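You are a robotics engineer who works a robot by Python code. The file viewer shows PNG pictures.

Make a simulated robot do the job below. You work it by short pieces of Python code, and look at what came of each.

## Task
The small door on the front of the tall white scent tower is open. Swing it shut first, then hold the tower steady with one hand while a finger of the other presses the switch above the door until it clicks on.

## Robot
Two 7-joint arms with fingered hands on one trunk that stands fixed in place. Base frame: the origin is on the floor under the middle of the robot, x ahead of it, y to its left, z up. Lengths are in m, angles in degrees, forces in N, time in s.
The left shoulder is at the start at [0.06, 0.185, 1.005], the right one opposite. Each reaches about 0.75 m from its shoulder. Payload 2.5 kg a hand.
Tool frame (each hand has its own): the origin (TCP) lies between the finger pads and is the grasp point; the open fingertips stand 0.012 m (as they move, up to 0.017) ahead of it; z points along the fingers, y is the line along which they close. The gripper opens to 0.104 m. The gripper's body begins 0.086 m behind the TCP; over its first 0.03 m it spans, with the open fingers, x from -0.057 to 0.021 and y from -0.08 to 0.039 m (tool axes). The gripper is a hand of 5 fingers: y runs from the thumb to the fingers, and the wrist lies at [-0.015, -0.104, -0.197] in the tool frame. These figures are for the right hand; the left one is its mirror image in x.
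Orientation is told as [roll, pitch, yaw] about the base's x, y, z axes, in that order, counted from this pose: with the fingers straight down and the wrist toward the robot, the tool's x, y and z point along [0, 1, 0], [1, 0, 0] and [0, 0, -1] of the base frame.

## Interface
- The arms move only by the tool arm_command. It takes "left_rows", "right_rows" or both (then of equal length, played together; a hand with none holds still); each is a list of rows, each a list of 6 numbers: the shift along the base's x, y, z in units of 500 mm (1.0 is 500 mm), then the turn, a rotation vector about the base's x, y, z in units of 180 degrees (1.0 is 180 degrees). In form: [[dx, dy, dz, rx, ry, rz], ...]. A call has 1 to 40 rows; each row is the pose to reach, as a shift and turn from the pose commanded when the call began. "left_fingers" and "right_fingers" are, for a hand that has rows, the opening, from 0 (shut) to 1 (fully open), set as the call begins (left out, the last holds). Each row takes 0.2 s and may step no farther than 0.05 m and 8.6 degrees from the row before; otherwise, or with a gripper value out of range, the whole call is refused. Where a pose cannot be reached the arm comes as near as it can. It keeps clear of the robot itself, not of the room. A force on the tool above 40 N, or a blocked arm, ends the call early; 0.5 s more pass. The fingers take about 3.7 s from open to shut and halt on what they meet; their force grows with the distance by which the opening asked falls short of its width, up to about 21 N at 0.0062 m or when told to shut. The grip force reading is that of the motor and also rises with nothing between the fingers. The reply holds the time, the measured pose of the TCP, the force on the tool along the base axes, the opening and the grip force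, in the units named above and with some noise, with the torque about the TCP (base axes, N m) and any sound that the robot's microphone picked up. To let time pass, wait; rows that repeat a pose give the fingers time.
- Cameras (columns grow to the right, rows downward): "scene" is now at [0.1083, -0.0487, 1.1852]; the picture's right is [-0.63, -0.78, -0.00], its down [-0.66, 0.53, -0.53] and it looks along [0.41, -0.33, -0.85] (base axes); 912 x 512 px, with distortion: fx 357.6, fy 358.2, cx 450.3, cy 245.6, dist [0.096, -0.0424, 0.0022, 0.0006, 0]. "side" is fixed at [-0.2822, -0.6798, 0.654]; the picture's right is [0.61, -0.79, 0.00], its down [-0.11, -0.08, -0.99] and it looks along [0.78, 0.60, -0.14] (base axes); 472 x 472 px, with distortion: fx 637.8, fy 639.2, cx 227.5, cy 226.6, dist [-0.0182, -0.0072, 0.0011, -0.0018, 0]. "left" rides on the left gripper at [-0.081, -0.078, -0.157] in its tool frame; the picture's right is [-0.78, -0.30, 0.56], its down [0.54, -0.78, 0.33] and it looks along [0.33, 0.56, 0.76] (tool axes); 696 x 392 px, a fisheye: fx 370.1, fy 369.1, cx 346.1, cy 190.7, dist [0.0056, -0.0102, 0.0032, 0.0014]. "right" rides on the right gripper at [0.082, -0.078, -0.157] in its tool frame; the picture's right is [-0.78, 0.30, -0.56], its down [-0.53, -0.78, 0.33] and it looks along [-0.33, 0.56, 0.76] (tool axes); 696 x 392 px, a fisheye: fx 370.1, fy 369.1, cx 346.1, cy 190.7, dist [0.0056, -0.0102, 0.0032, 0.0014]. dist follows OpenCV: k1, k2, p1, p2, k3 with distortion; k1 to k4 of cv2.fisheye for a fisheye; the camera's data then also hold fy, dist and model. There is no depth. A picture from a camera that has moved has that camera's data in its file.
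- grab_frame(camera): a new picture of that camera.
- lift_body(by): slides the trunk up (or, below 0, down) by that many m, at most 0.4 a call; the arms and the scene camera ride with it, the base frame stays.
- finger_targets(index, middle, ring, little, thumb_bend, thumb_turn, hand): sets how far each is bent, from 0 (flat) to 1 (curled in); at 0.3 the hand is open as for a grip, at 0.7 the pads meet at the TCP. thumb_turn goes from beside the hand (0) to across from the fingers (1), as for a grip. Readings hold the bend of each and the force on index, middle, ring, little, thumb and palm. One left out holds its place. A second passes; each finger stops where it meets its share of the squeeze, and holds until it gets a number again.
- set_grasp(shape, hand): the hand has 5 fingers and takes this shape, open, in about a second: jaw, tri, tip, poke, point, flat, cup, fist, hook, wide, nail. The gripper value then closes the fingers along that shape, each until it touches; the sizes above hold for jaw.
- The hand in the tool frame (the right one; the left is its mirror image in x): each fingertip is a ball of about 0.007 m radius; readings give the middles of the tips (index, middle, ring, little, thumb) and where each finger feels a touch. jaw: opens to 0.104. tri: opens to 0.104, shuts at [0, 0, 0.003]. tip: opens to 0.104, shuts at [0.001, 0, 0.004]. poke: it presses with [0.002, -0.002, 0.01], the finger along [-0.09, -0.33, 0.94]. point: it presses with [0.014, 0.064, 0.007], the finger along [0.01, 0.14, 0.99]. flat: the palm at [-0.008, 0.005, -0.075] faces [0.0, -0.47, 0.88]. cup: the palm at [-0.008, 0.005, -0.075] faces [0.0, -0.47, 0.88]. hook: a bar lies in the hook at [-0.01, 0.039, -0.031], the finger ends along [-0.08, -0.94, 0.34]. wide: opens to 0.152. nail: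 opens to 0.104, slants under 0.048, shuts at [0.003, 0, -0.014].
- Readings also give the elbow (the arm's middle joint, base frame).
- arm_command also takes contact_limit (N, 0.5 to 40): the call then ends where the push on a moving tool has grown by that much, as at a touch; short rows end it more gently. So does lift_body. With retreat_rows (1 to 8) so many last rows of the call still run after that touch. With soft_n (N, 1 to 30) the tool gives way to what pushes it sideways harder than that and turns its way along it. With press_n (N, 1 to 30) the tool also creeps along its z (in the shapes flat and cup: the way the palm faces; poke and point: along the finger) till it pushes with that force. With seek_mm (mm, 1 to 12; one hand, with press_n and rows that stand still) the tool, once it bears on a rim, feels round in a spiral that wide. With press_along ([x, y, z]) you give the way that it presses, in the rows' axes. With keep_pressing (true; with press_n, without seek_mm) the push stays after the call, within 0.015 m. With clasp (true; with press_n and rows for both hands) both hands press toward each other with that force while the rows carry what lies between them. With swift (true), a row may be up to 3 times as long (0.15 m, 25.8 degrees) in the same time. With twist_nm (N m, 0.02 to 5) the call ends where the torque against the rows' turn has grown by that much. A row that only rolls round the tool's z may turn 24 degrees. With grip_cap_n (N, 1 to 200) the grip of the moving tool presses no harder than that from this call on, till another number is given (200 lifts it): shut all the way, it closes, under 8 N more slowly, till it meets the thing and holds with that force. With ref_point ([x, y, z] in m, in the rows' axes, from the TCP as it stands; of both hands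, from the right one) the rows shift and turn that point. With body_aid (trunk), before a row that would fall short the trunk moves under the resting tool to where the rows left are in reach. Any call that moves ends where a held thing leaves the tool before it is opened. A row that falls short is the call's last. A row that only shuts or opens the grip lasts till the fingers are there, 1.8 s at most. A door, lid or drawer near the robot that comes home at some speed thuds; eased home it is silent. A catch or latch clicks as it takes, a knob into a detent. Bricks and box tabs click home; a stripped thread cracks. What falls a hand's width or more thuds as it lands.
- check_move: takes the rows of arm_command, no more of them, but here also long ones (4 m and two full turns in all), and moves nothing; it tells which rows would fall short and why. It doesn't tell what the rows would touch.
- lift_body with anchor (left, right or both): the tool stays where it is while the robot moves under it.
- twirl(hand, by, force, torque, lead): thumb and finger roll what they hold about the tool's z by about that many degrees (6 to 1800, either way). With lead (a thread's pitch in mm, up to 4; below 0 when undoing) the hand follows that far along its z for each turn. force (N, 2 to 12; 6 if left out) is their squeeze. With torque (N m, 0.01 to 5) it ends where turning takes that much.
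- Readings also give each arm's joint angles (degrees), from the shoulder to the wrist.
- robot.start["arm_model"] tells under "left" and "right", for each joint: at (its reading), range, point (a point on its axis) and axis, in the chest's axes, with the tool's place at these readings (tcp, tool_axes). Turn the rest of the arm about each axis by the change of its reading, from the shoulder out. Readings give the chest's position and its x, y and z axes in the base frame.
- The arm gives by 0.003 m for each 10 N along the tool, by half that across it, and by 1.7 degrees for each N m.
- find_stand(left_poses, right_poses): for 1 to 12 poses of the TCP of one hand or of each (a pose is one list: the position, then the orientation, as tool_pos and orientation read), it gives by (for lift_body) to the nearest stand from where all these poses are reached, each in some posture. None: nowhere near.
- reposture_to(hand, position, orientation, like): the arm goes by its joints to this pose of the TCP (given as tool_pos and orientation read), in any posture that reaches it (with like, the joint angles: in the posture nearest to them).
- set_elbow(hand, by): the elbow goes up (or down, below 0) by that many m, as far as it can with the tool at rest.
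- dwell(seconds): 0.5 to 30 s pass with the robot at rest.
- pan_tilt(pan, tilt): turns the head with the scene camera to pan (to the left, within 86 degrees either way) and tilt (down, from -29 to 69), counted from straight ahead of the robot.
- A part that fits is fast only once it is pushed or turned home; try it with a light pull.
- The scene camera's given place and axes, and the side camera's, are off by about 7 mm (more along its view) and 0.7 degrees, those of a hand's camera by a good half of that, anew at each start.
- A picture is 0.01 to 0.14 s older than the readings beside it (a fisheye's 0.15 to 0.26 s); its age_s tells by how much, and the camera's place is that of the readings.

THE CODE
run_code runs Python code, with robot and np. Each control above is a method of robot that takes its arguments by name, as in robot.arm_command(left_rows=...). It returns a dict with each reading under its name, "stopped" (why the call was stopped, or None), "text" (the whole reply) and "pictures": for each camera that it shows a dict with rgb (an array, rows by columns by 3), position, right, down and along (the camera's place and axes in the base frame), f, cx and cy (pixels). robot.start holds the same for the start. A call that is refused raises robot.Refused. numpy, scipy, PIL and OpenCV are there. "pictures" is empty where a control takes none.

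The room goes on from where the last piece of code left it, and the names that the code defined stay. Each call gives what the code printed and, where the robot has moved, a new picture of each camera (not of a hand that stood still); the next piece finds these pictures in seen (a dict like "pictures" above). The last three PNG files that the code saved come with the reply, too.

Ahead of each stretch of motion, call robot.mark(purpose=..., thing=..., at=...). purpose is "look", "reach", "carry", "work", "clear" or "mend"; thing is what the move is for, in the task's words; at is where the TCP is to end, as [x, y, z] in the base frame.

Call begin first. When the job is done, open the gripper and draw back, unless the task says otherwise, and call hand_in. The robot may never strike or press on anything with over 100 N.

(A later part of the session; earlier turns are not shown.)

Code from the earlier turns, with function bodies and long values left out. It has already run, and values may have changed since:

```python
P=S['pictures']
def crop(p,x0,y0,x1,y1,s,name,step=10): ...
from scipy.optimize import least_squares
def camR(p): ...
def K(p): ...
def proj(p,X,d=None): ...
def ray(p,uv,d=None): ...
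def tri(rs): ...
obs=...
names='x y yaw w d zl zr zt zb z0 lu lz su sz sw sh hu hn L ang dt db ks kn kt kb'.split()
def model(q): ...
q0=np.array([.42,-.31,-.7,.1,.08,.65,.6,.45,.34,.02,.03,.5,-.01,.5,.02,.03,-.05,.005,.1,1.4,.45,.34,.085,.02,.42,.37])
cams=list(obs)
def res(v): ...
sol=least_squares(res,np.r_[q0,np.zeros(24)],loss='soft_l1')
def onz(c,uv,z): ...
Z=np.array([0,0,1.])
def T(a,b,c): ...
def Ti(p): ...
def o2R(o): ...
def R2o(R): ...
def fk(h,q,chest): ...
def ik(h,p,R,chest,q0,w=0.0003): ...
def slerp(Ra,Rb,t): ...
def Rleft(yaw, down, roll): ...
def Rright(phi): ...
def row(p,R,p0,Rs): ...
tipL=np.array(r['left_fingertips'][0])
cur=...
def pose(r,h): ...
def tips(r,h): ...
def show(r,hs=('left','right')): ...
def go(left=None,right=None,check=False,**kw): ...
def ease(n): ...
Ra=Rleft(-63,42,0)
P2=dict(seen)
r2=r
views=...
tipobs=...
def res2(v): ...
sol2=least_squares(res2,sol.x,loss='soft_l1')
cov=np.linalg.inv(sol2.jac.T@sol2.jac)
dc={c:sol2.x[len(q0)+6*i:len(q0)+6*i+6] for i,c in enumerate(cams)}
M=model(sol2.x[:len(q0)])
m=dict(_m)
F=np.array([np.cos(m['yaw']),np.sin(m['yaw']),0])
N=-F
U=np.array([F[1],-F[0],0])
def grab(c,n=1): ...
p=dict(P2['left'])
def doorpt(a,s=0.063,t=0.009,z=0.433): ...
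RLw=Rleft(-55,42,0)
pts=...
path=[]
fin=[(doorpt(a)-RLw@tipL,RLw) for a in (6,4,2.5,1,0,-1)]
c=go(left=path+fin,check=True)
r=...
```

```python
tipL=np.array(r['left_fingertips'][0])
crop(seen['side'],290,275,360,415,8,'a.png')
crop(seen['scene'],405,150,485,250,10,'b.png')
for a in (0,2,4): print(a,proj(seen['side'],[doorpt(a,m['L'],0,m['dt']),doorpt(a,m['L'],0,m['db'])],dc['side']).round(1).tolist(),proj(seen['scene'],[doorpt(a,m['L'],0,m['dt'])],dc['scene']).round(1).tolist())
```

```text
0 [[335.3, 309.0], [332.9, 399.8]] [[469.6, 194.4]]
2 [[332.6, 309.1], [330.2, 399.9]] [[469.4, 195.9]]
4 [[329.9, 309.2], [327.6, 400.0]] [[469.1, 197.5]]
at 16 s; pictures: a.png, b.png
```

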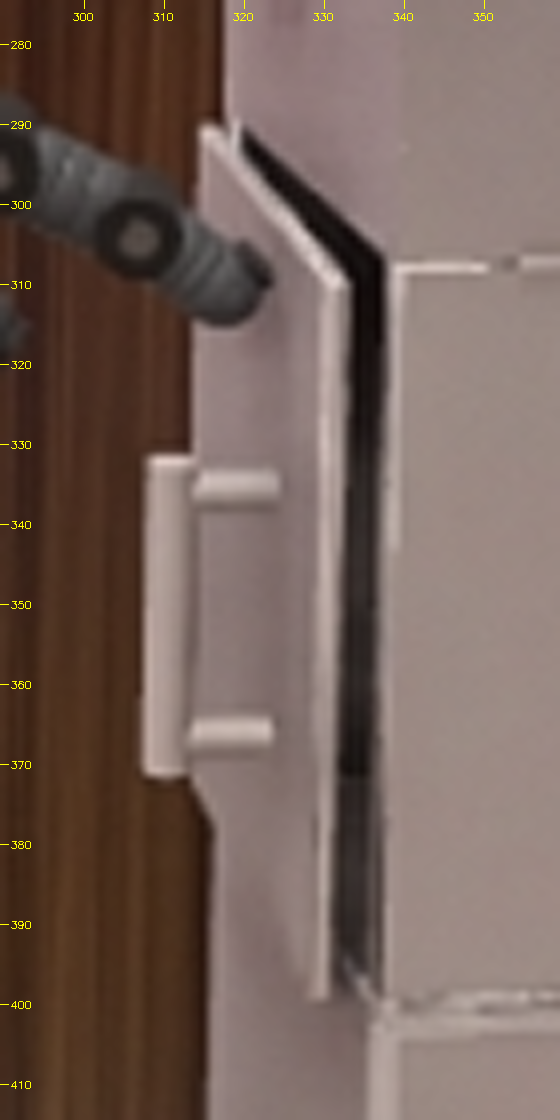

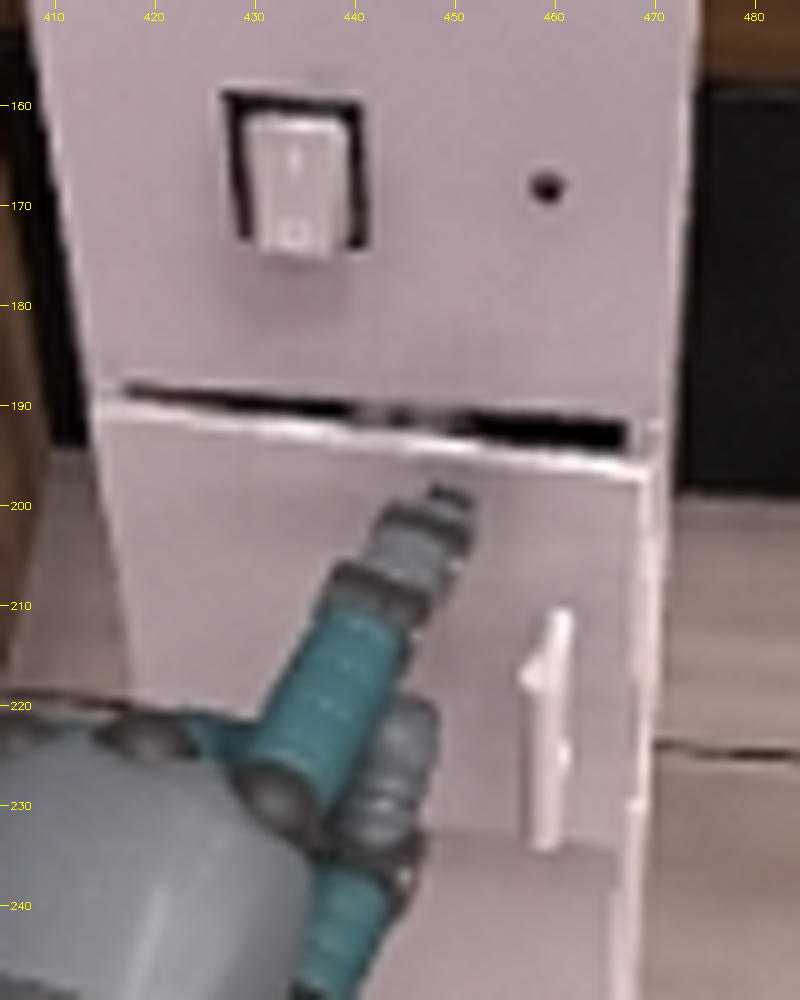

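```python
p0,R=cur['left']
path=[(p0+F*d,R) for d in (0.0012,0.0024,0.0034,0.0043)]
robot.mark(purpose="work",thing="small door of the scent tower",at=path[-1][0].tolist())
r=go(left=path,contact_limit=2.5);show(r,['left']);print(r['text'][-400:])
p=grab('side');crop(p,290,275,360,415,8,'a.png');crop(p,310,120,420,190,8,'b.png')
```

```text
t 17.1 stopped stopped in row 4 (left hand): the force on the tool changed by as much as was asked; the commanded pose now lies on the row's line, as far along as the tool got [("left joints allow a turn about the tool's z of", [130.0, 0.0]), ('heard', 'click'), ('stopped in row 4 (left hand)', "the force on the tool changed by as much as was asked; the commanded pose now lies on the row's line, as far along as the tool got")]
left [0.3997, -0.2468, 0.3862] [-0.2, -48.4, -55.0] F(u,n,z) [ 0.4 -0.1 -0.9] ff [0.2, 0.0, 0.1, 0.0, 0.0, 0.1] w 0.0961 q [14.1, -5.7, -55.0, 70.2, -20.8, 2.9, 29.2]
 tips [[0.0121, 0.012, 0.433], [-0.0255, 0.0947, 0.4188], [-0.0433, 0.0977, 0.4194], [-0.056, 0.0991, 0.4231], [0.0081, 0.0531, 0.4272]]
out the tool's z of: [130.0, 0.0]
trunk travel left (down, up): [-0.3, 0.55]
chest position: [0.0012, -0.0019, 0.7457]
chest axes: [[1.0, 0.0, -0.0018], [0.0, 1.0, 0.0028], [0.0018, -0.0028, 1.0]]
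head pan, tilt: [-39.0, 57.8]
heard: click
stopped in row 4 (left hand): the force on the tool changed by as much as was asked; the commanded pose now lies on the row's line, as far along as the tool got
at 17 s; pictures: scene, side, a.png, b.png
```

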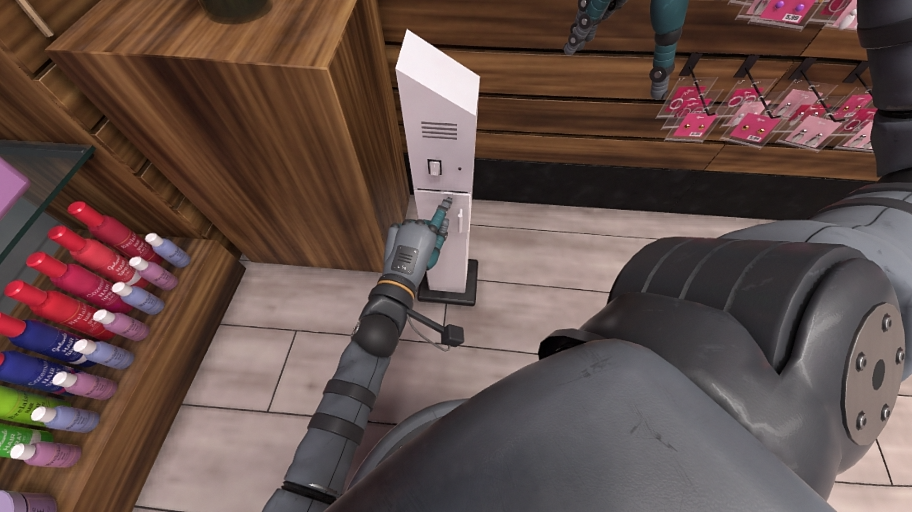

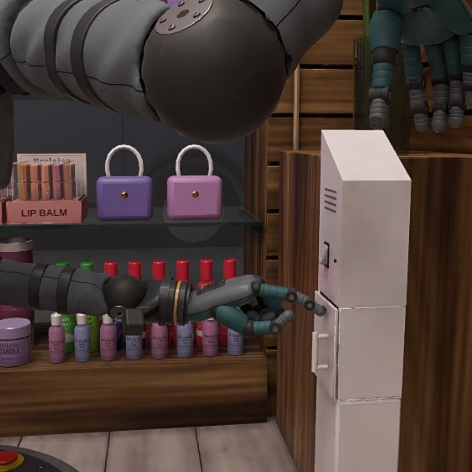

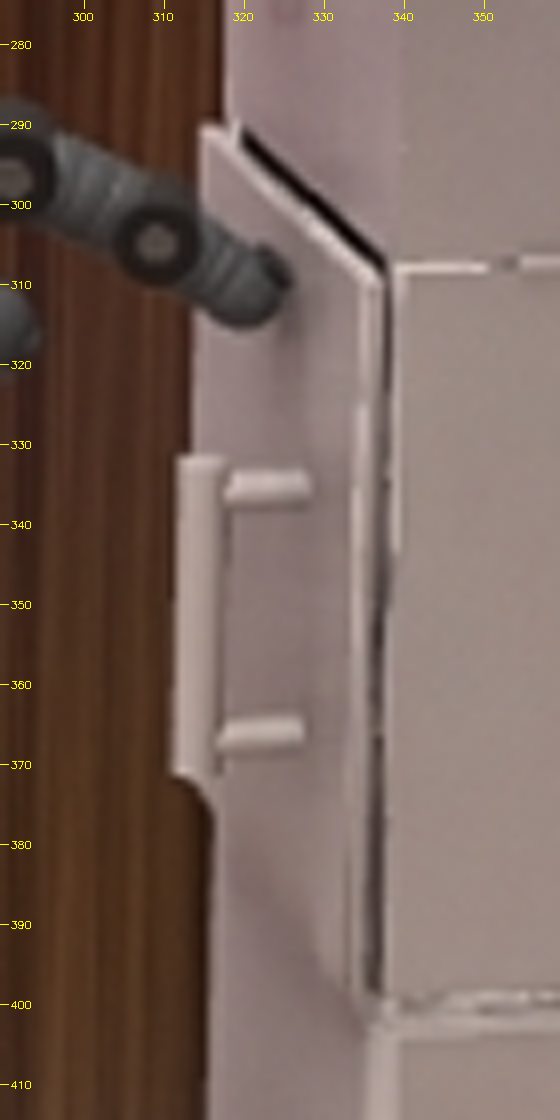

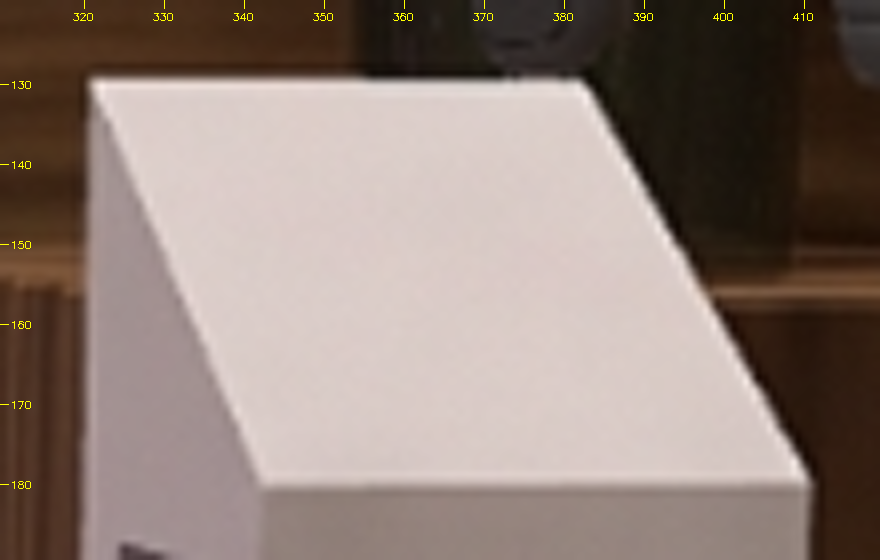

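```python
pm=np.array(r['left_tool_pos']); cur['left']=(p0+F*np.dot(pm-p0,F),R)
crop(seen['scene'],550,0,700,110,7,'a.png')
crop(P['right'],260,100,480,392,4,'b.png')
crop(P['side'],350,0,472,140,7,'c.png')
```

```text
at 17 s; pictures: a.png, b.png, c.png
```

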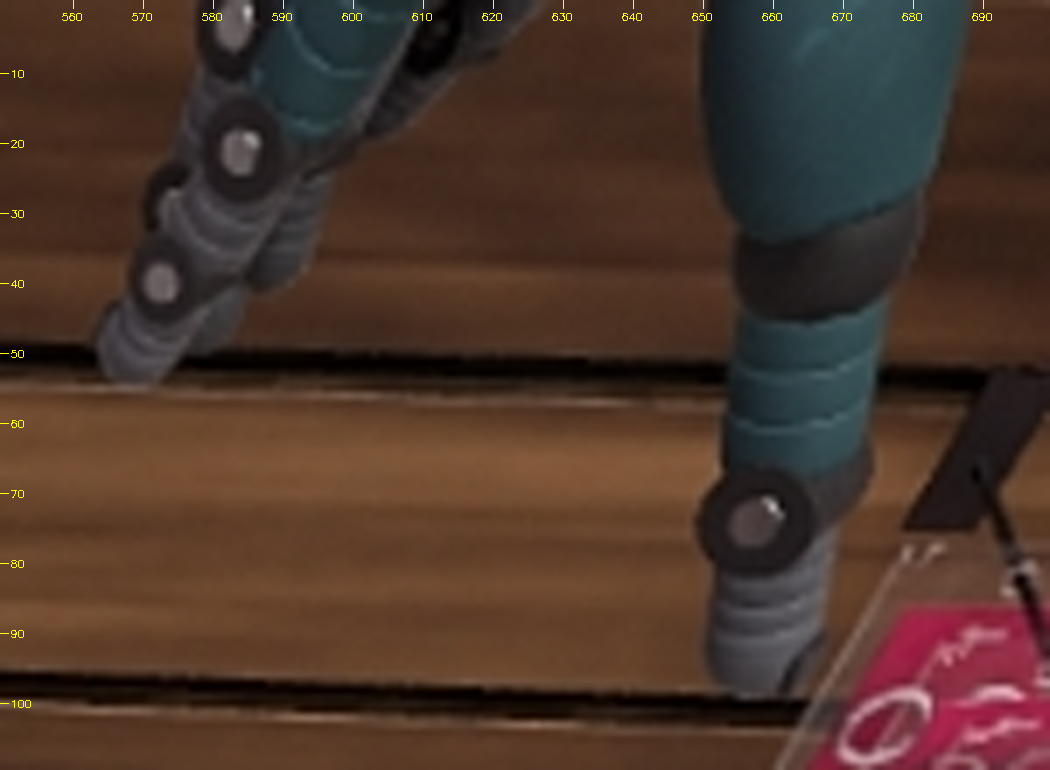

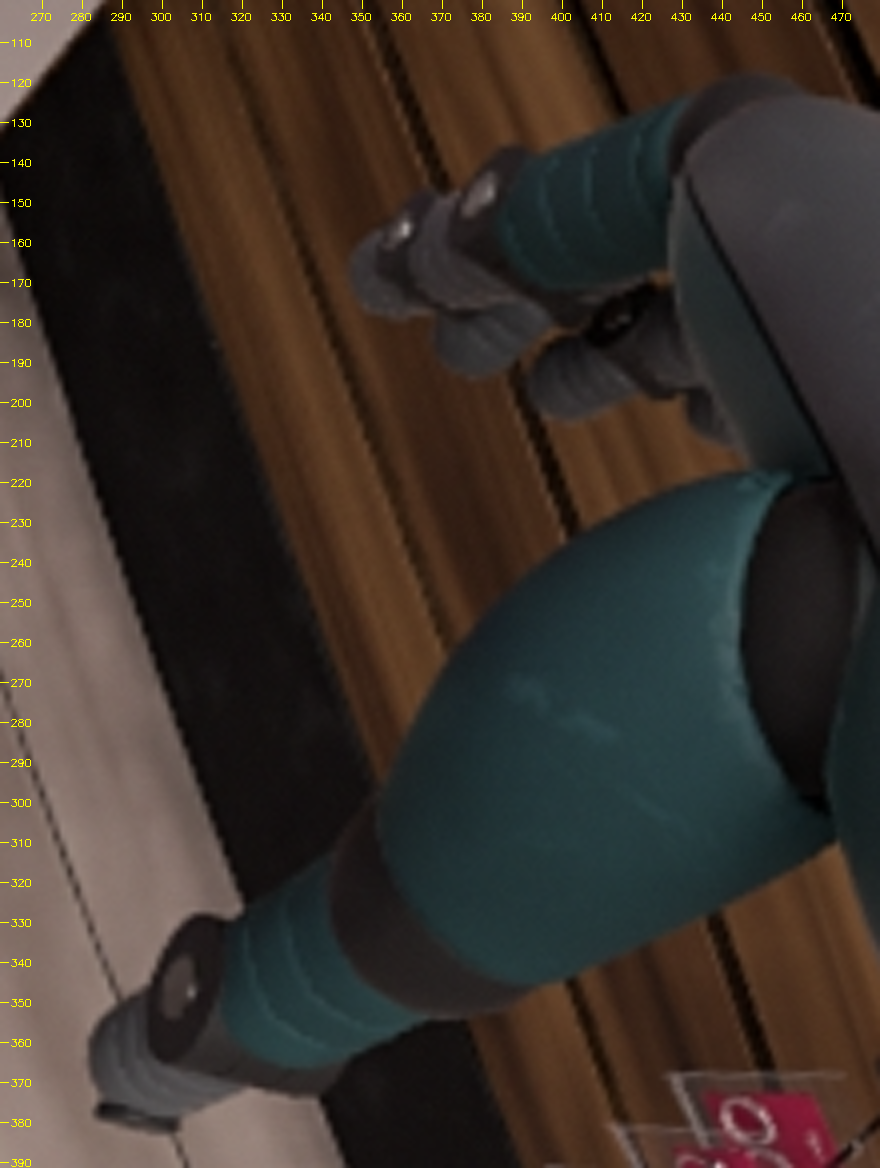

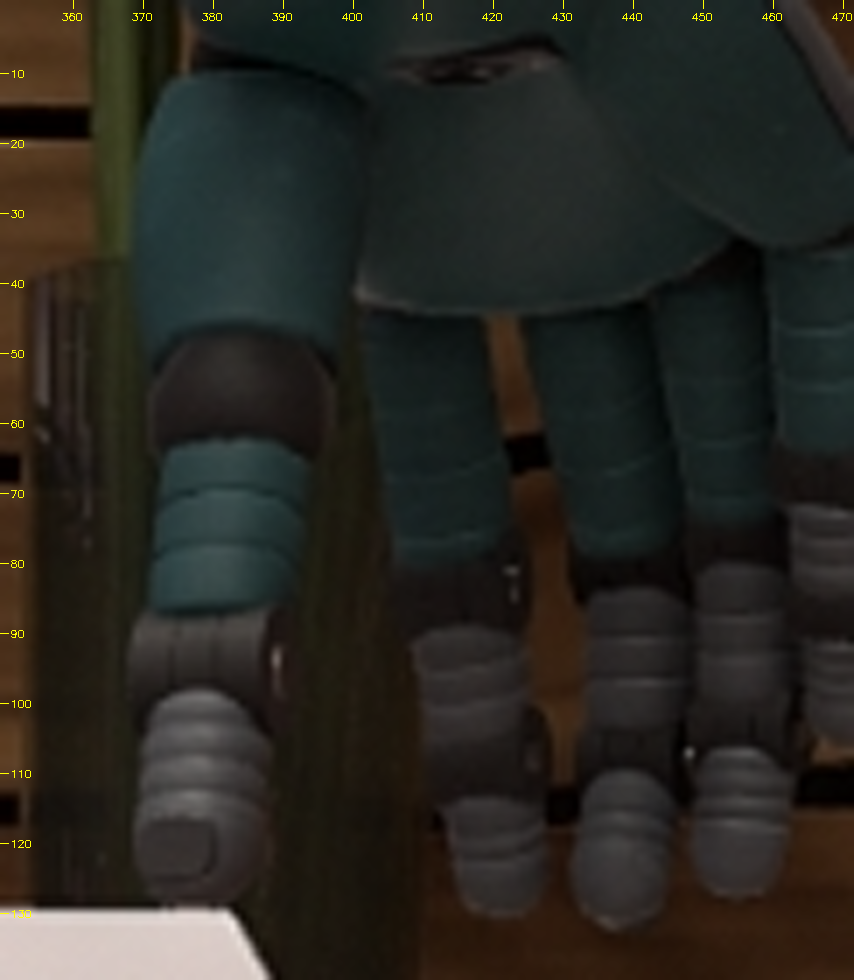

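```python
pr,Rr=pose(r,'right')
for k,(a,b,c) in dict(thtip=((659,91.5),(298,365),(378.5,121)),IP=((662,71.5),(319,356),(379.5,96)),MCP=((668,33),(373,322),(384,57)),itip=((569.5,48),(358,167),(421,124)),DIP=((576,38),(367,161),(419,107)),PIP=((587,19),(391,155),(415,84))).items():
    X=tri([ray(seen['scene'],a,dc['scene']),ray(P['right'],b,dc['right']),ray(P['side'],c,dc['side'])]); print(k,(X-pr)@Rr)
```

```text
thtip [-0.0007 -0.0599  0.0019]
IP [ 0.002  -0.0544 -0.0193]
MCP [ 0.0045 -0.0422 -0.0536]
itip [0.0065 0.0583 0.0022]
DIP [ 0.0085  0.0526 -0.0135]
PIP [ 0.0093  0.0447 -0.0364]
at 17 s; pictures: none, as the robot has not moved
```

```python
for k,(a,b,c) in dict(O=((346.8,55.7),(434,172.7),None),I=((337,45),(434,165.3),(323,248)),BL=((343,63.5),(430,175),(318.5,261)),BR=((357,55),(438.7,175.3),(321.5,263.3)),TL=((326,46),(429,161),None),TR=((340.5,36.5),(438.7,161.5),(326.5,245.5))).items():
    rs=[ray(P2['left'],a,dc['left']),ray(P2['scene'],b,dc['scene'])]+([ray(P['side'],c,dc['side'])] if c else [])
    print(k,Ti(tri(rs)))
Rb=Rright(58.7); z0=Rb[:,2]; al=np.radians(10)
yt=F*np.cos(al)+z0*np.sin(al); zt_=z0*np.cos(al)+N*np.sin(al); Rg=np.c_[np.cross(yt,zt_),yt,zt_]
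ut=-0.008; top=T(ut,-m['d']/2,(m['zl']+m['zr'])/2-ut*(m['zl']-m['zr'])/m['w']); g=top+0.023*z0
def bez(a,b,c,d,t): return (1-t)**3*a+3*t*(1-t)**2*b+3*t*t*(1-t)*c+t**3*d
cur['right']=pose(r,'right'); pr,Rr=cur['right']; n=14
pathR=[(bez(pr,pr-U*0.06+Z*0.02,g-z0*0.09,g,t),slerp(Rr,Rg,min(1,t/0.8))) for t in ease(n)]
pl,Rl=cur['left']; pre=T(m['su'],0.03,0.4955)-Rl@tipL
pathL=[(bez(pl,pl+N*0.035,pre+N*0.02-Z*0.01,pre,t),Rl) for t in ease(n)]
for (p,R),(p2,R2) in zip(pathR,pathL): print(Ti(p+R@[0.006,0.085,-0.013]),Ti(p+R@[0,-0.084,-0.013]),Ti(p2+R2@tipL))
print(go(left=pathL,right=pathR,check=True))
```

```text
O [-0.0109  0.0084  0.4958]
I [-0.0109  0.005   0.5091]
BL [-0.0174  0.0092  0.4914]
BR [-0.0036  0.0087  0.4911]
TL [-0.0187  0.0021  0.5143]
TR [-0.0036  0.0022  0.5142]
[ 0.1327 -0.0694  0.6838] [0.2516 0.051  0.6838] [0.0123 0.0165 0.4327]
[ 0.1249 -0.0734  0.6871] [0.2375 0.0527 0.6866] [0.0117 0.0216 0.4339]
[ 0.1146 -0.0786  0.6902] [0.2195 0.054  0.6897] [0.0107 0.027  0.4364]
[ 0.1022 -0.0849  0.6926] [0.1978 0.0545 0.6925] [0.009  0.0321 0.4404]
[ 0.0879 -0.092   0.6935] [0.1731 0.0541 0.6947] [0.0067 0.0364 0.4459]
[ 0.0725 -0.0994  0.6925] [0.1463 0.0528 0.6958] [0.0039 0.0397 0.4526]
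[ 0.0567 -0.1066  0.6889] [0.1184 0.0507 0.6952] [0.0009 0.0417 0.4602]
[ 0.0413 -0.1133  0.6826] [0.0908 0.0481 0.6927] [-0.0022  0.0424  0.468 ]
[ 0.0272 -0.1189  0.6736] [0.0646 0.0454 0.6881] [-0.005   0.0419  0.4754]
[ 0.0149 -0.1232  0.6621] [0.041  0.0428 0.6814] [-0.0073  0.0404  0.482 ]
[ 0.0024 -0.1259  0.6501] [0.0227 0.0406 0.6721] [-0.009   0.038   0.4874]
[-0.0103 -0.1273  0.6388] [0.0101 0.0391 0.6608] [-0.01    0.0353  0.4913]
[-0.0197 -0.128   0.6278] [0.0007 0.0384 0.6498] [-0.0105  0.0325  0.494 ]
[-0.0261 -0.1282  0.6183] [-0.0057  0.0382  0.6403] [-0.0107  0.03    0.4955]
every row is in reach
left fingertips at the last pose, as now bent (base frame): [[0.415, -0.26, 0.495], [0.383, -0.174, 0.481], [0.393, -0.16, 0.482], [0.4, -0.15, 0.486], [0.388, -0.229, 0.49]]
right fingertips at the last pose, as now bent (base frame): [[0.521, -0.335, 0.609], [0.512, -0.346, 0.599], [0.501, -0.358, 0.594], [0.486, -0.375, 0.603], [0.428, -0.266, 0.624]]
at 17 s; pictures: scene, side
```

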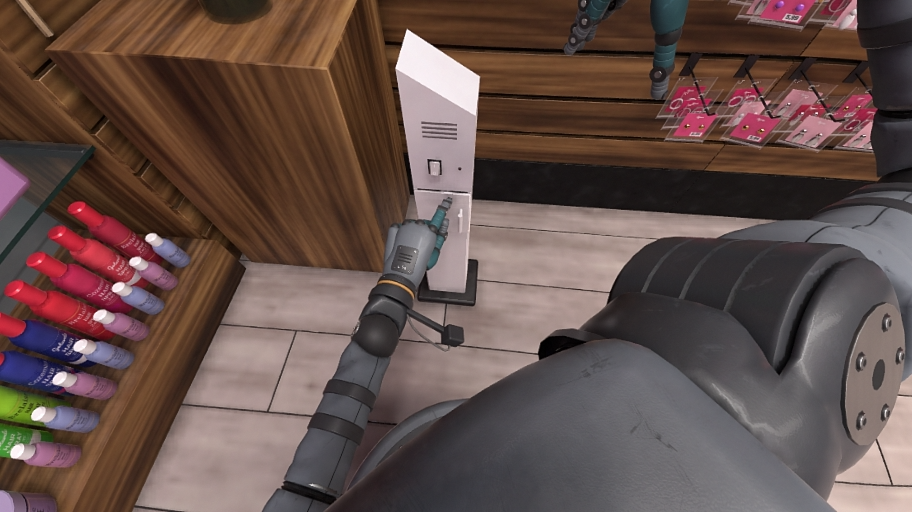

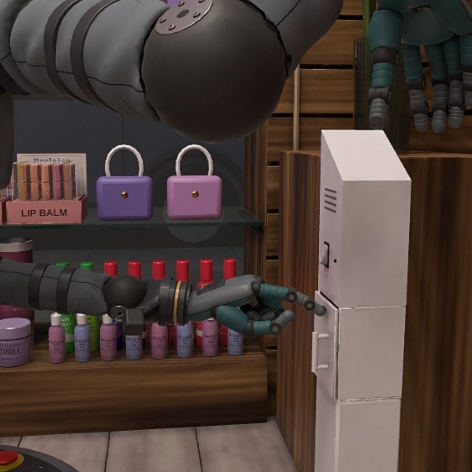

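```python
pre=T(m['su'],0.028,0.494)-Rl@tipL
pathL=[(bez(pl,pl+N*0.03,pre+N*0.015-Z*0.01,pre,t),Rl) for t in ease(n)]
robot.mark(purpose="reach",thing="scent tower",at=g.tolist())
r=robot.set_grasp(shape="wide",hand="right");print(r['right_fingertips'],r['right_width'])
r=go(left=pathL,right=pathR);show(r)
```

```text
[[0.006, 0.0822, -0.0144], [-0.0109, 0.0814, -0.0123], [-0.0277, 0.0795, -0.0142], [-0.0443, 0.0727, -0.0313], [-0.0013, -0.0829, -0.014]] 0.1503
t 21.8 stopped None [("left joints allow a turn about the tool's z of", [140.0, -20.0]), ("right joints allow a turn about the tool's z of", [130.0, -40.0])]
left [0.4043, -0.22, 0.447] [-0.2, -48.2, -55.0] F(u,n,z) [ 0.1 -0.1  0.1] ff [0.0, 0.1, 0.0, 0.1, 0.1, 0.0] w 0.0961 q [20.5, 4.7, -61.6, 89.6, -13.0, -11.8, 33.3]
 tips [[-0.0104, 0.0272, 0.494], [-0.0477, 0.1102, 0.4798], [-0.0656, 0.1131, 0.4804], [-0.0782, 0.1145, 0.484], [-0.0142, 0.0686, 0.488]]
right [0.4747, -0.305, 0.6177] [31.7, 8.5, -39.3] F(u,n,z) [-0.4  0.9 -1.5] ff [0.1, 0.0, 0.1, 0.0, 0.0, 0.0] w 0.1519 q [-48.4, 97.4, 55.2, 113.3, 75.9, -59.0, 86.9]
 tips [[-0.0258, -0.1276, 0.6208], [-0.012, -0.1291, 0.6108], [0.005, -0.1301, 0.6046], [0.0305, -0.1268, 0.6147], [-0.0051, 0.0356, 0.6426]]
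at 22 s; pictures: scene, right, left, side
```

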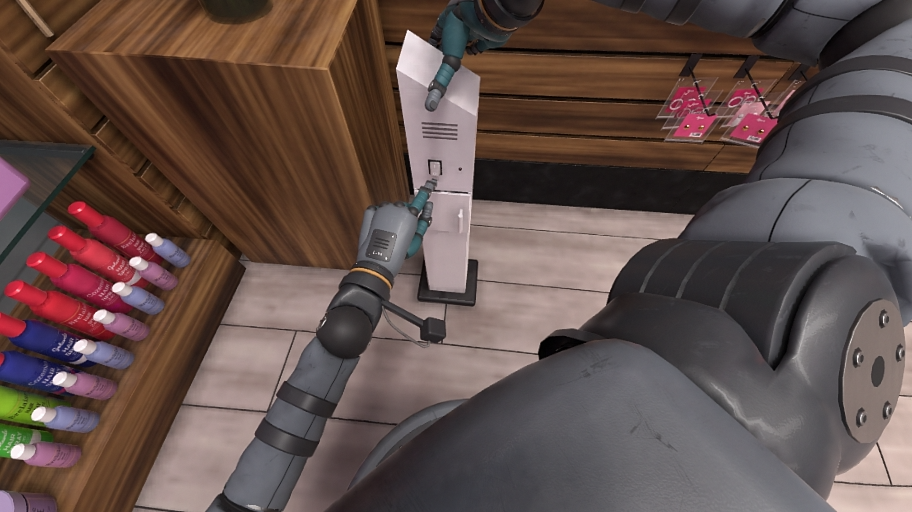

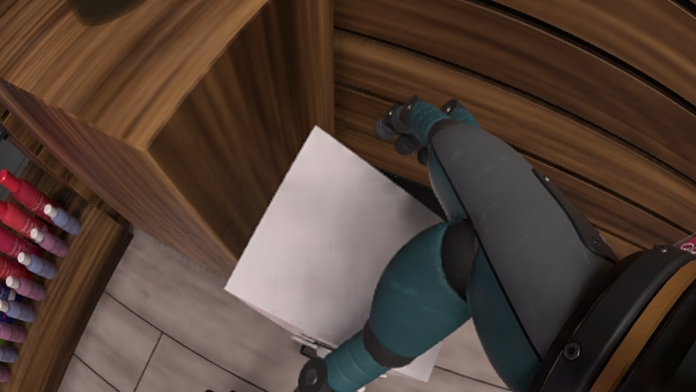

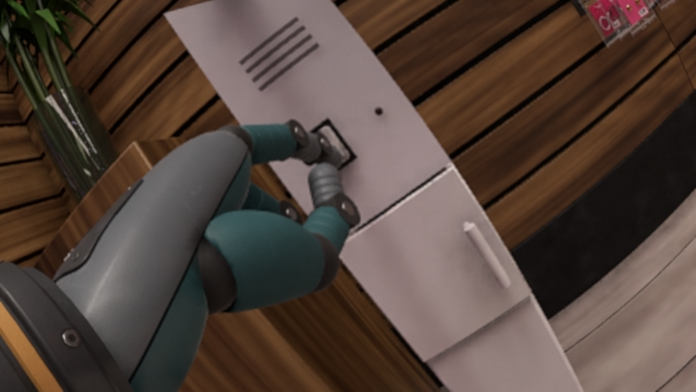

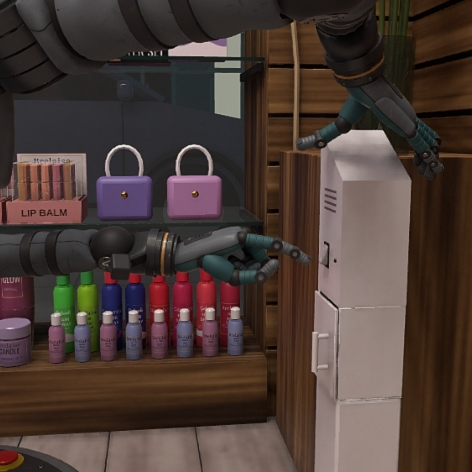

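```python
print(Ti(g),Ti(r['right_tool_pos']),proj(seen['right'],[M[k] for k in ('TFL','TBL','TFR')],dc['right']))
robot.mark(purpose="work",thing="scent tower",at=g.tolist())
r=go(right=[cur['right']]*12,right_fingers=0,grip_cap_n=8);show(r,['right']);print(r['right_bend'],r['right_finger_force'])
p=grab('side');crop(p,280,80,460,280,5,'a.png')
```

```text
[-0.0199 -0.0422  0.6169] [-0.0203 -0.0441  0.6177] [[221.8945 292.0247]
 [312.678  126.7845]
 [425.0751 383.2547]]
t 27.0 stopped None [('left_mean force', [-0.05, -0.04, -0.02]), ('right_mean force', [0.79, -1.11, 0.11]), ('right_touch', [[0.0063, 0.0414, 0.0051], [-0.0117, 0.0427, 0.0048], [-0.0271, 0.0398, 0.0017], [-0.0428, 0.035, -0.028], [0.0006, -0.0476, -0.0116]]), ("right joints allow a turn about the tool's z of", [130.0, -40.0])]
right [0.474, -0.3055, 0.6171] [31.5, 8.2, -39.3] F(u,n,z) [-0.1 -1.3 -0.1] ff [3.2, 1.8, 1.1, 7.3, 10.9, 0.0] w 0.0855 q [-48.2, 97.3, 55.2, 113.6, 75.5, -59.2, 86.9]
 tips [[-0.0305, -0.0908, 0.6098], [-0.0166, -0.0898, 0.6021], [0.0005, -0.0888, 0.5953], [0.0203, -0.0935, 0.6003], [-0.0178, 0.0105, 0.6235]]
[0.39, 0.39, 0.4, 0.4, 0.36, 0.98] 8.2
at 27 s; pictures: scene, right, side, a.png
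```

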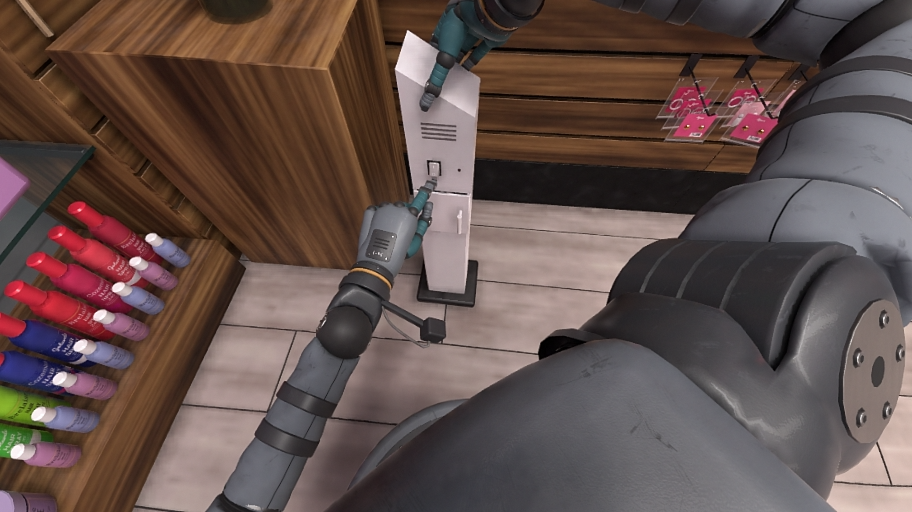

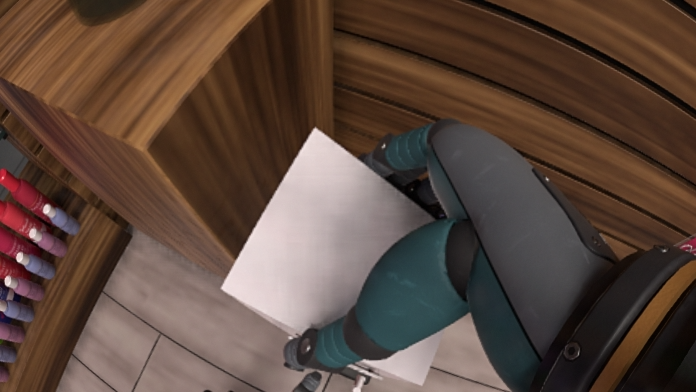

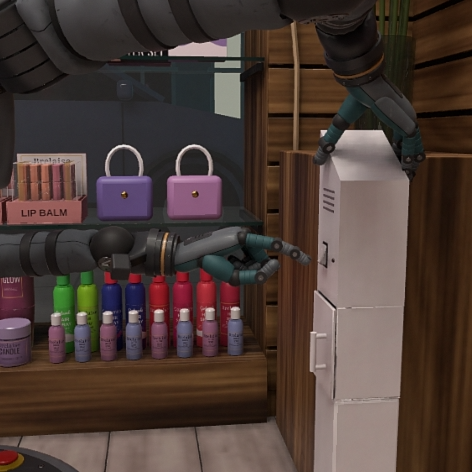

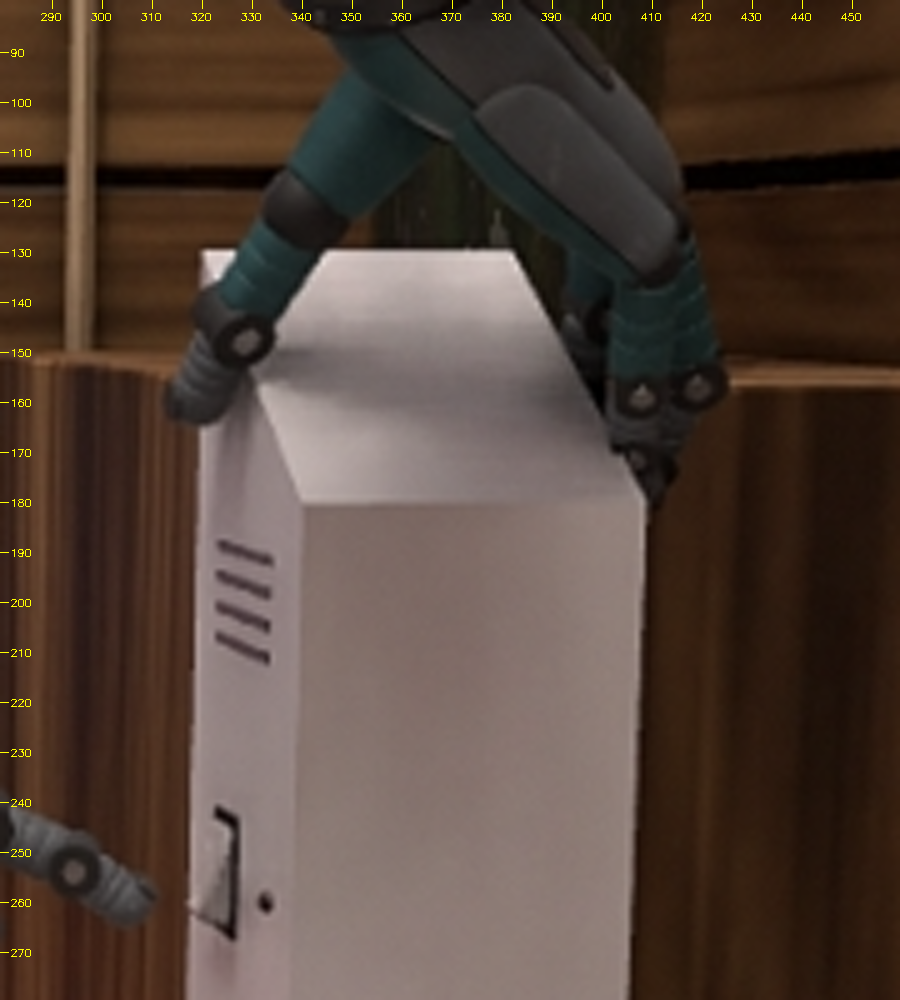

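```python
def dark(p,uv,w=4):
    x,y=int(round(uv[0])),int(round(uv[1])); a=p['rgb'][y-w:y+w+1,x-w:x+w+1].astype(float).mean(2); d=np.clip(np.median(a)-a-15,0,None)
    yy,xx=np.mgrid[y-w:y+w+1,x-w:x+w+1]; return (d*xx).sum()/d.sum(),(d*yy).sum()/d.sum()
a=dark(seen['scene'],(459,170));b=dark(seen['side'],(333,260))
led=tri([ray(seen['scene'],a,dc['scene']),ray(seen['side'],b,dc['side'])])
led0=tri([ray(P2['scene'],dark(P2['scene'],(459,168)),dc['scene']),ray(P2['side'],dark(P2['side'],(335,260)),dc['side'])])
sh=Ti(led)-Ti(led0);print(sh); du=float(np.clip(sh[0],-0.002,0.002))
path=[(T(m['su']+du,nn,0.494)-Rl@tipL,Rl) for nn in (0.024,0.020,0.0175,0.016,0.0145,0.013,0.0115,0.0102,0.009)]
robot.mark(purpose="work",thing="switch above the door",at=path[-1][0].tolist())
r=go(left=path,contact_limit=9);show(r)
p=grab('side');crop(p,280,220,360,290,10,'a.png')
p=grab('left');crop(p,260,70,420,220,5,'b.png')
```

```text
[-0.0011  0.0024  0.0001]
t 29.3 stopped None [('left_touch', [[-0.0102, 0.0663, 0.0058], None, None, None, None]), ('right_touch', [[0.0062, 0.0431, 0.0056], [-0.0101, 0.0423, 0.0045], [-0.0273, 0.0413, 0.0008], [-0.0427, 0.0345, -0.0277], [0.0009, -0.0466, -0.0115]]), ("left joints allow a turn about the tool's z of", [140.0, -10.0]), ('heard', 'click')]
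left [0.417, -0.2304, 0.4463] [0.0, -48.7, -55.3] F(u,n,z) [-1.3  9.  -0.4] ff [7.7, 0.0, 0.0, 0.0, 0.0, 0.1] w 0.0961 q [22.7, 2.2, -61.4, 85.0, -12.5, -9.9, 33.4]
 tips [[-0.0111, 0.0132, 0.4902], [-0.0494, 0.0941, 0.4787], [-0.0672, 0.097, 0.4793], [-0.0799, 0.0984, 0.4829], [-0.0157, 0.0527, 0.4872]]
right [0.4744, -0.3057, 0.6173] [31.5, 8.3, -39.3] F(u,n,z) [ 0.1 -3.6  0.7] ff [3.1, 2.4, 1.0, 7.6, 10.5, 0.0] w 0.0847 q [-48.3, 97.4, 55.2, 113.3, 75.8, -59.2, 86.7]
 tips [[-0.0306, -0.0912, 0.6099], [-0.0167, -0.0902, 0.6022], [-0.001, -0.0901, 0.5962], [0.0202, -0.0939, 0.6004], [-0.016, 0.0083, 0.6228]]
at 29 s; pictures: scene, left, side, a.png, b.png
```

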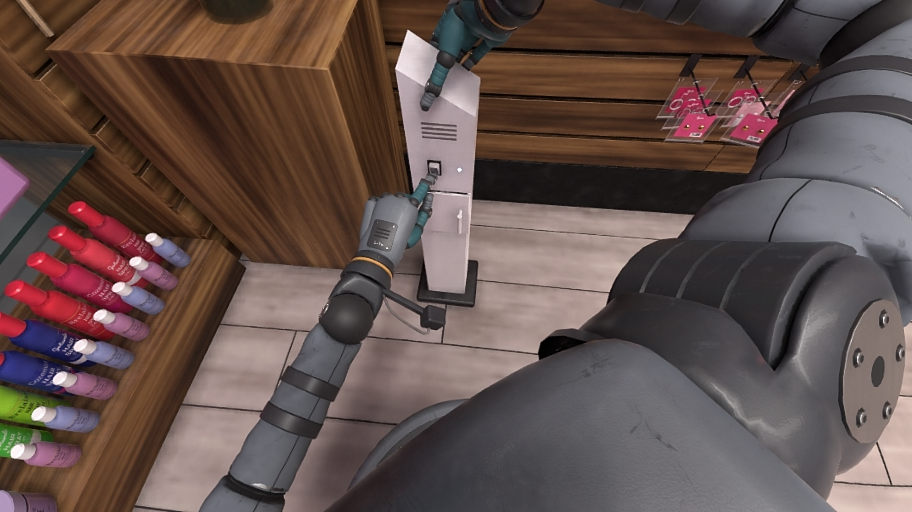

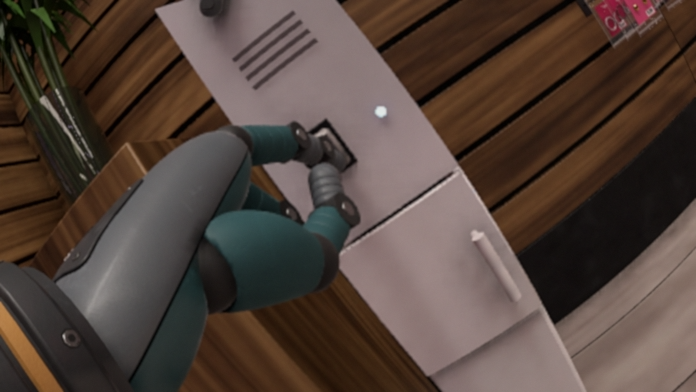

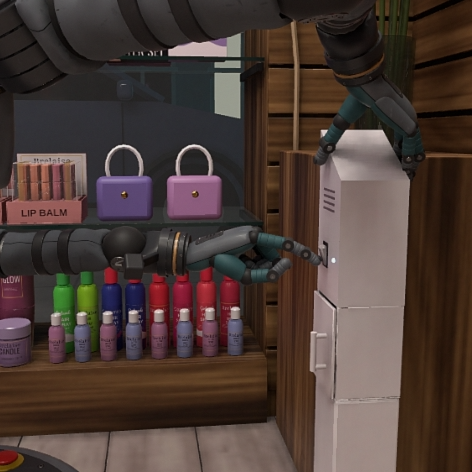

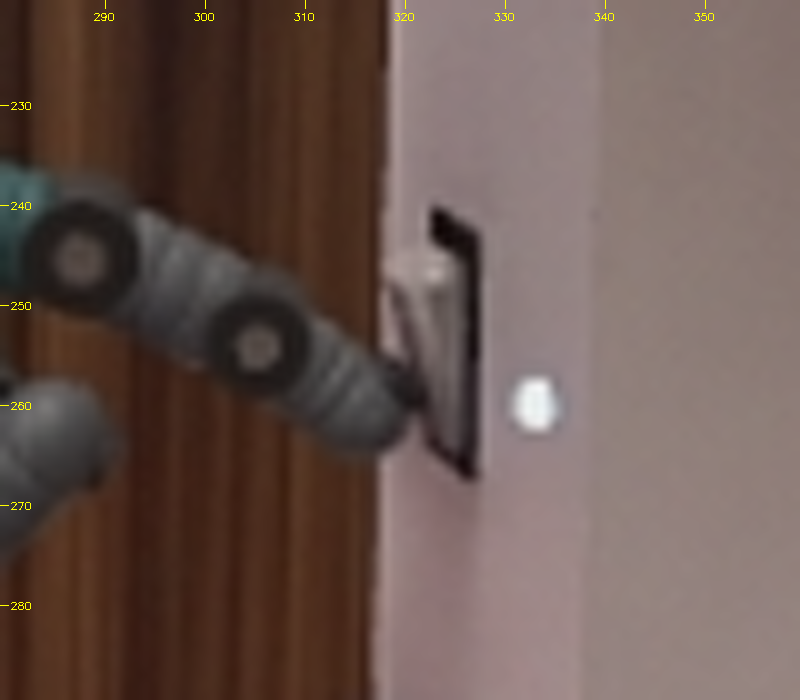

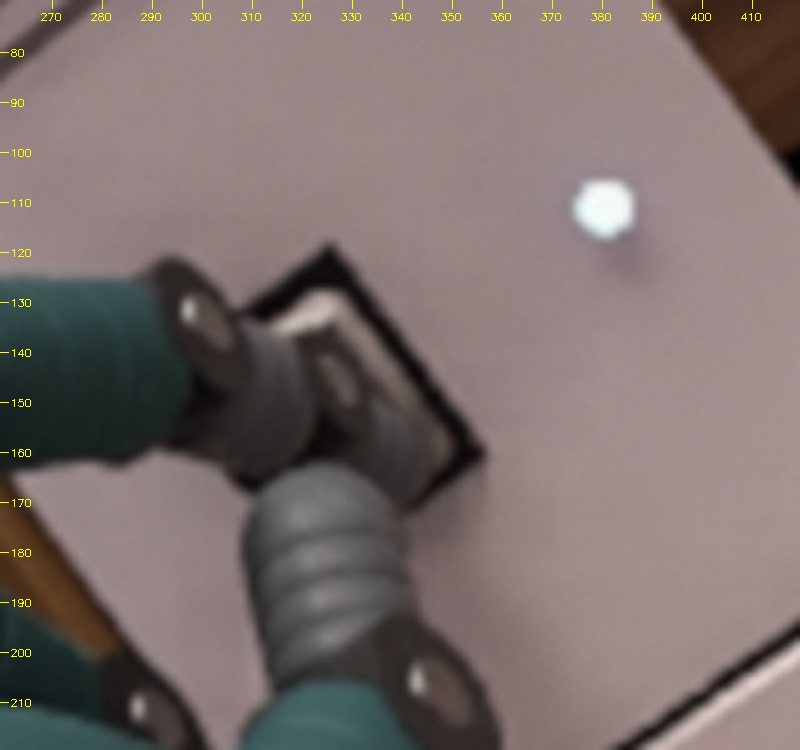

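```python
pl,Rl=cur['left']; endL=pl+N*0.12-U*0.06
pathL=[(bez(pl,pl+N*0.04,endL-N*0.03+U*0.025,endL,t),Rl) for t in ease(8)]
print(go(left=pathL,check=True))
robot.mark(purpose="clear",thing="switch above the door",at=endL.tolist())
r=go(left=pathL);show(r)
pr,Rr=cur['right']; endR=pr+U*0.13+Z*0.095
pathR=[(bez(pr,pr-z0*0.06,endR-U*0.05-Z*0.01,endR,t),Rr) for t in ease(8)]
c=go(right=pathR,check=True);print(c)
robot.mark(purpose="clear",thing="scent tower",at=endR.tolist())
r=go(right=[cur['right']]*5+(pathR if c.startswith('every row') else []),right_fingers=1);show(r)
p=grab('side');crop(p,280,110,440,420,4,'a.png')
p=grab('scene');crop(p,370,20,500,310,4,'b.png')
```

```text
every row is in reach
left fingertips at the last pose, as now bent (base frame): [[0.387, -0.146, 0.491], [0.356, -0.061, 0.48], [0.365, -0.047, 0.481], [0.373, -0.037, 0.484], [0.361, -0.115, 0.488]]
t 31.4 stopped None [('right_touch', [[0.0069, 0.0421, 0.0045], [-0.0112, 0.0414, 0.0053], [-0.0273, 0.0404, 0.0004], [-0.0444, 0.0352, -0.0279], [0.0001, -0.0488, -0.0123]]), ("left joints allow a turn about the tool's z of", [170.0, -50.0])]
left [0.3745, -0.1052, 0.4479] [-0.1, -48.3, -55.0] F(u,n,z) [-0.1  0.2 -0.4] ff [0.0, 0.1, 0.0, 0.0, 0.0, 0.1] w 0.0 q [13.2, 28.4, -58.0, 110.1, -8.5, -8.3, 34.7]
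 tips [[-0.0712, 0.1291, 0.4949], [-0.1083, 0.2122, 0.4806], [-0.1261, 0.2152, 0.4812], [-0.1388, 0.2166, 0.4849], [-0.0748, 0.1706, 0.4889]]
right [0.474, -0.305, 0.6174] [31.5, 8.4, -39.4] F(u,n,z) [-0.9  0.4  1.6] ff [2.8, 1.8, 0.8, 5.2, 10.9, 0.0] w 0.0855 q [-48.3, 97.4, 55.2, 113.3, 75.8, -59.2, 86.9]
 tips [[-0.0318, -0.0893, 0.6101], [-0.0169, -0.0894, 0.6022], [-0.0011, -0.0892, 0.5962], [0.0201, -0.093, 0.6004], [-0.0163, 0.0091, 0.623]]
every row is in reach
right fingertips at the last pose, as now bent (base frame): [[0.422, -0.42, 0.705], [0.412, -0.431, 0.696], [0.401, -0.442, 0.691], [0.388, -0.459, 0.695], [0.341, -0.361, 0.718]]
t 36.0 stopped None [("right joints allow a turn about the tool's z of", [120.0, -110.0])]
left [0.3743, -0.1049, 0.4475] [0.0, -48.2, -55.0] F(u,n,z) [ 0.3 -0.8  0.2] ff [0.1, 0.0, 0.1, 0.0, 0.0, 0.0] w 0.0 q [13.1, 28.5, -58.0, 110.0, -8.5, -8.2, 34.7]
 tips [[-0.0713, 0.1293, 0.4944], [-0.1083, 0.2125, 0.4803], [-0.1261, 0.2155, 0.4809], [-0.1387, 0.2169, 0.4846], [-0.0748, 0.1708, 0.4884]]
right [0.383, -0.3974, 0.712] [31.7, 8.7, -39.3] F(u,n,z) [-1.2 -0.2  0.1] ff [0.0, 0.0, 0.1, 0.1, 0.0, 0.0] w 0.1507 q [-29.3, 80.4, 70.0, 107.9, 87.4, -90.8, 61.4]
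 tips [[0.1044, -0.1278, 0.7147], [0.1179, -0.1282, 0.7044], [0.1341, -0.1296, 0.7], [0.1613, -0.1279, 0.7084], [0.1249, 0.0363, 0.7372]]
at 36 s; pictures: scene, right, left, side, a.png, b.png
```

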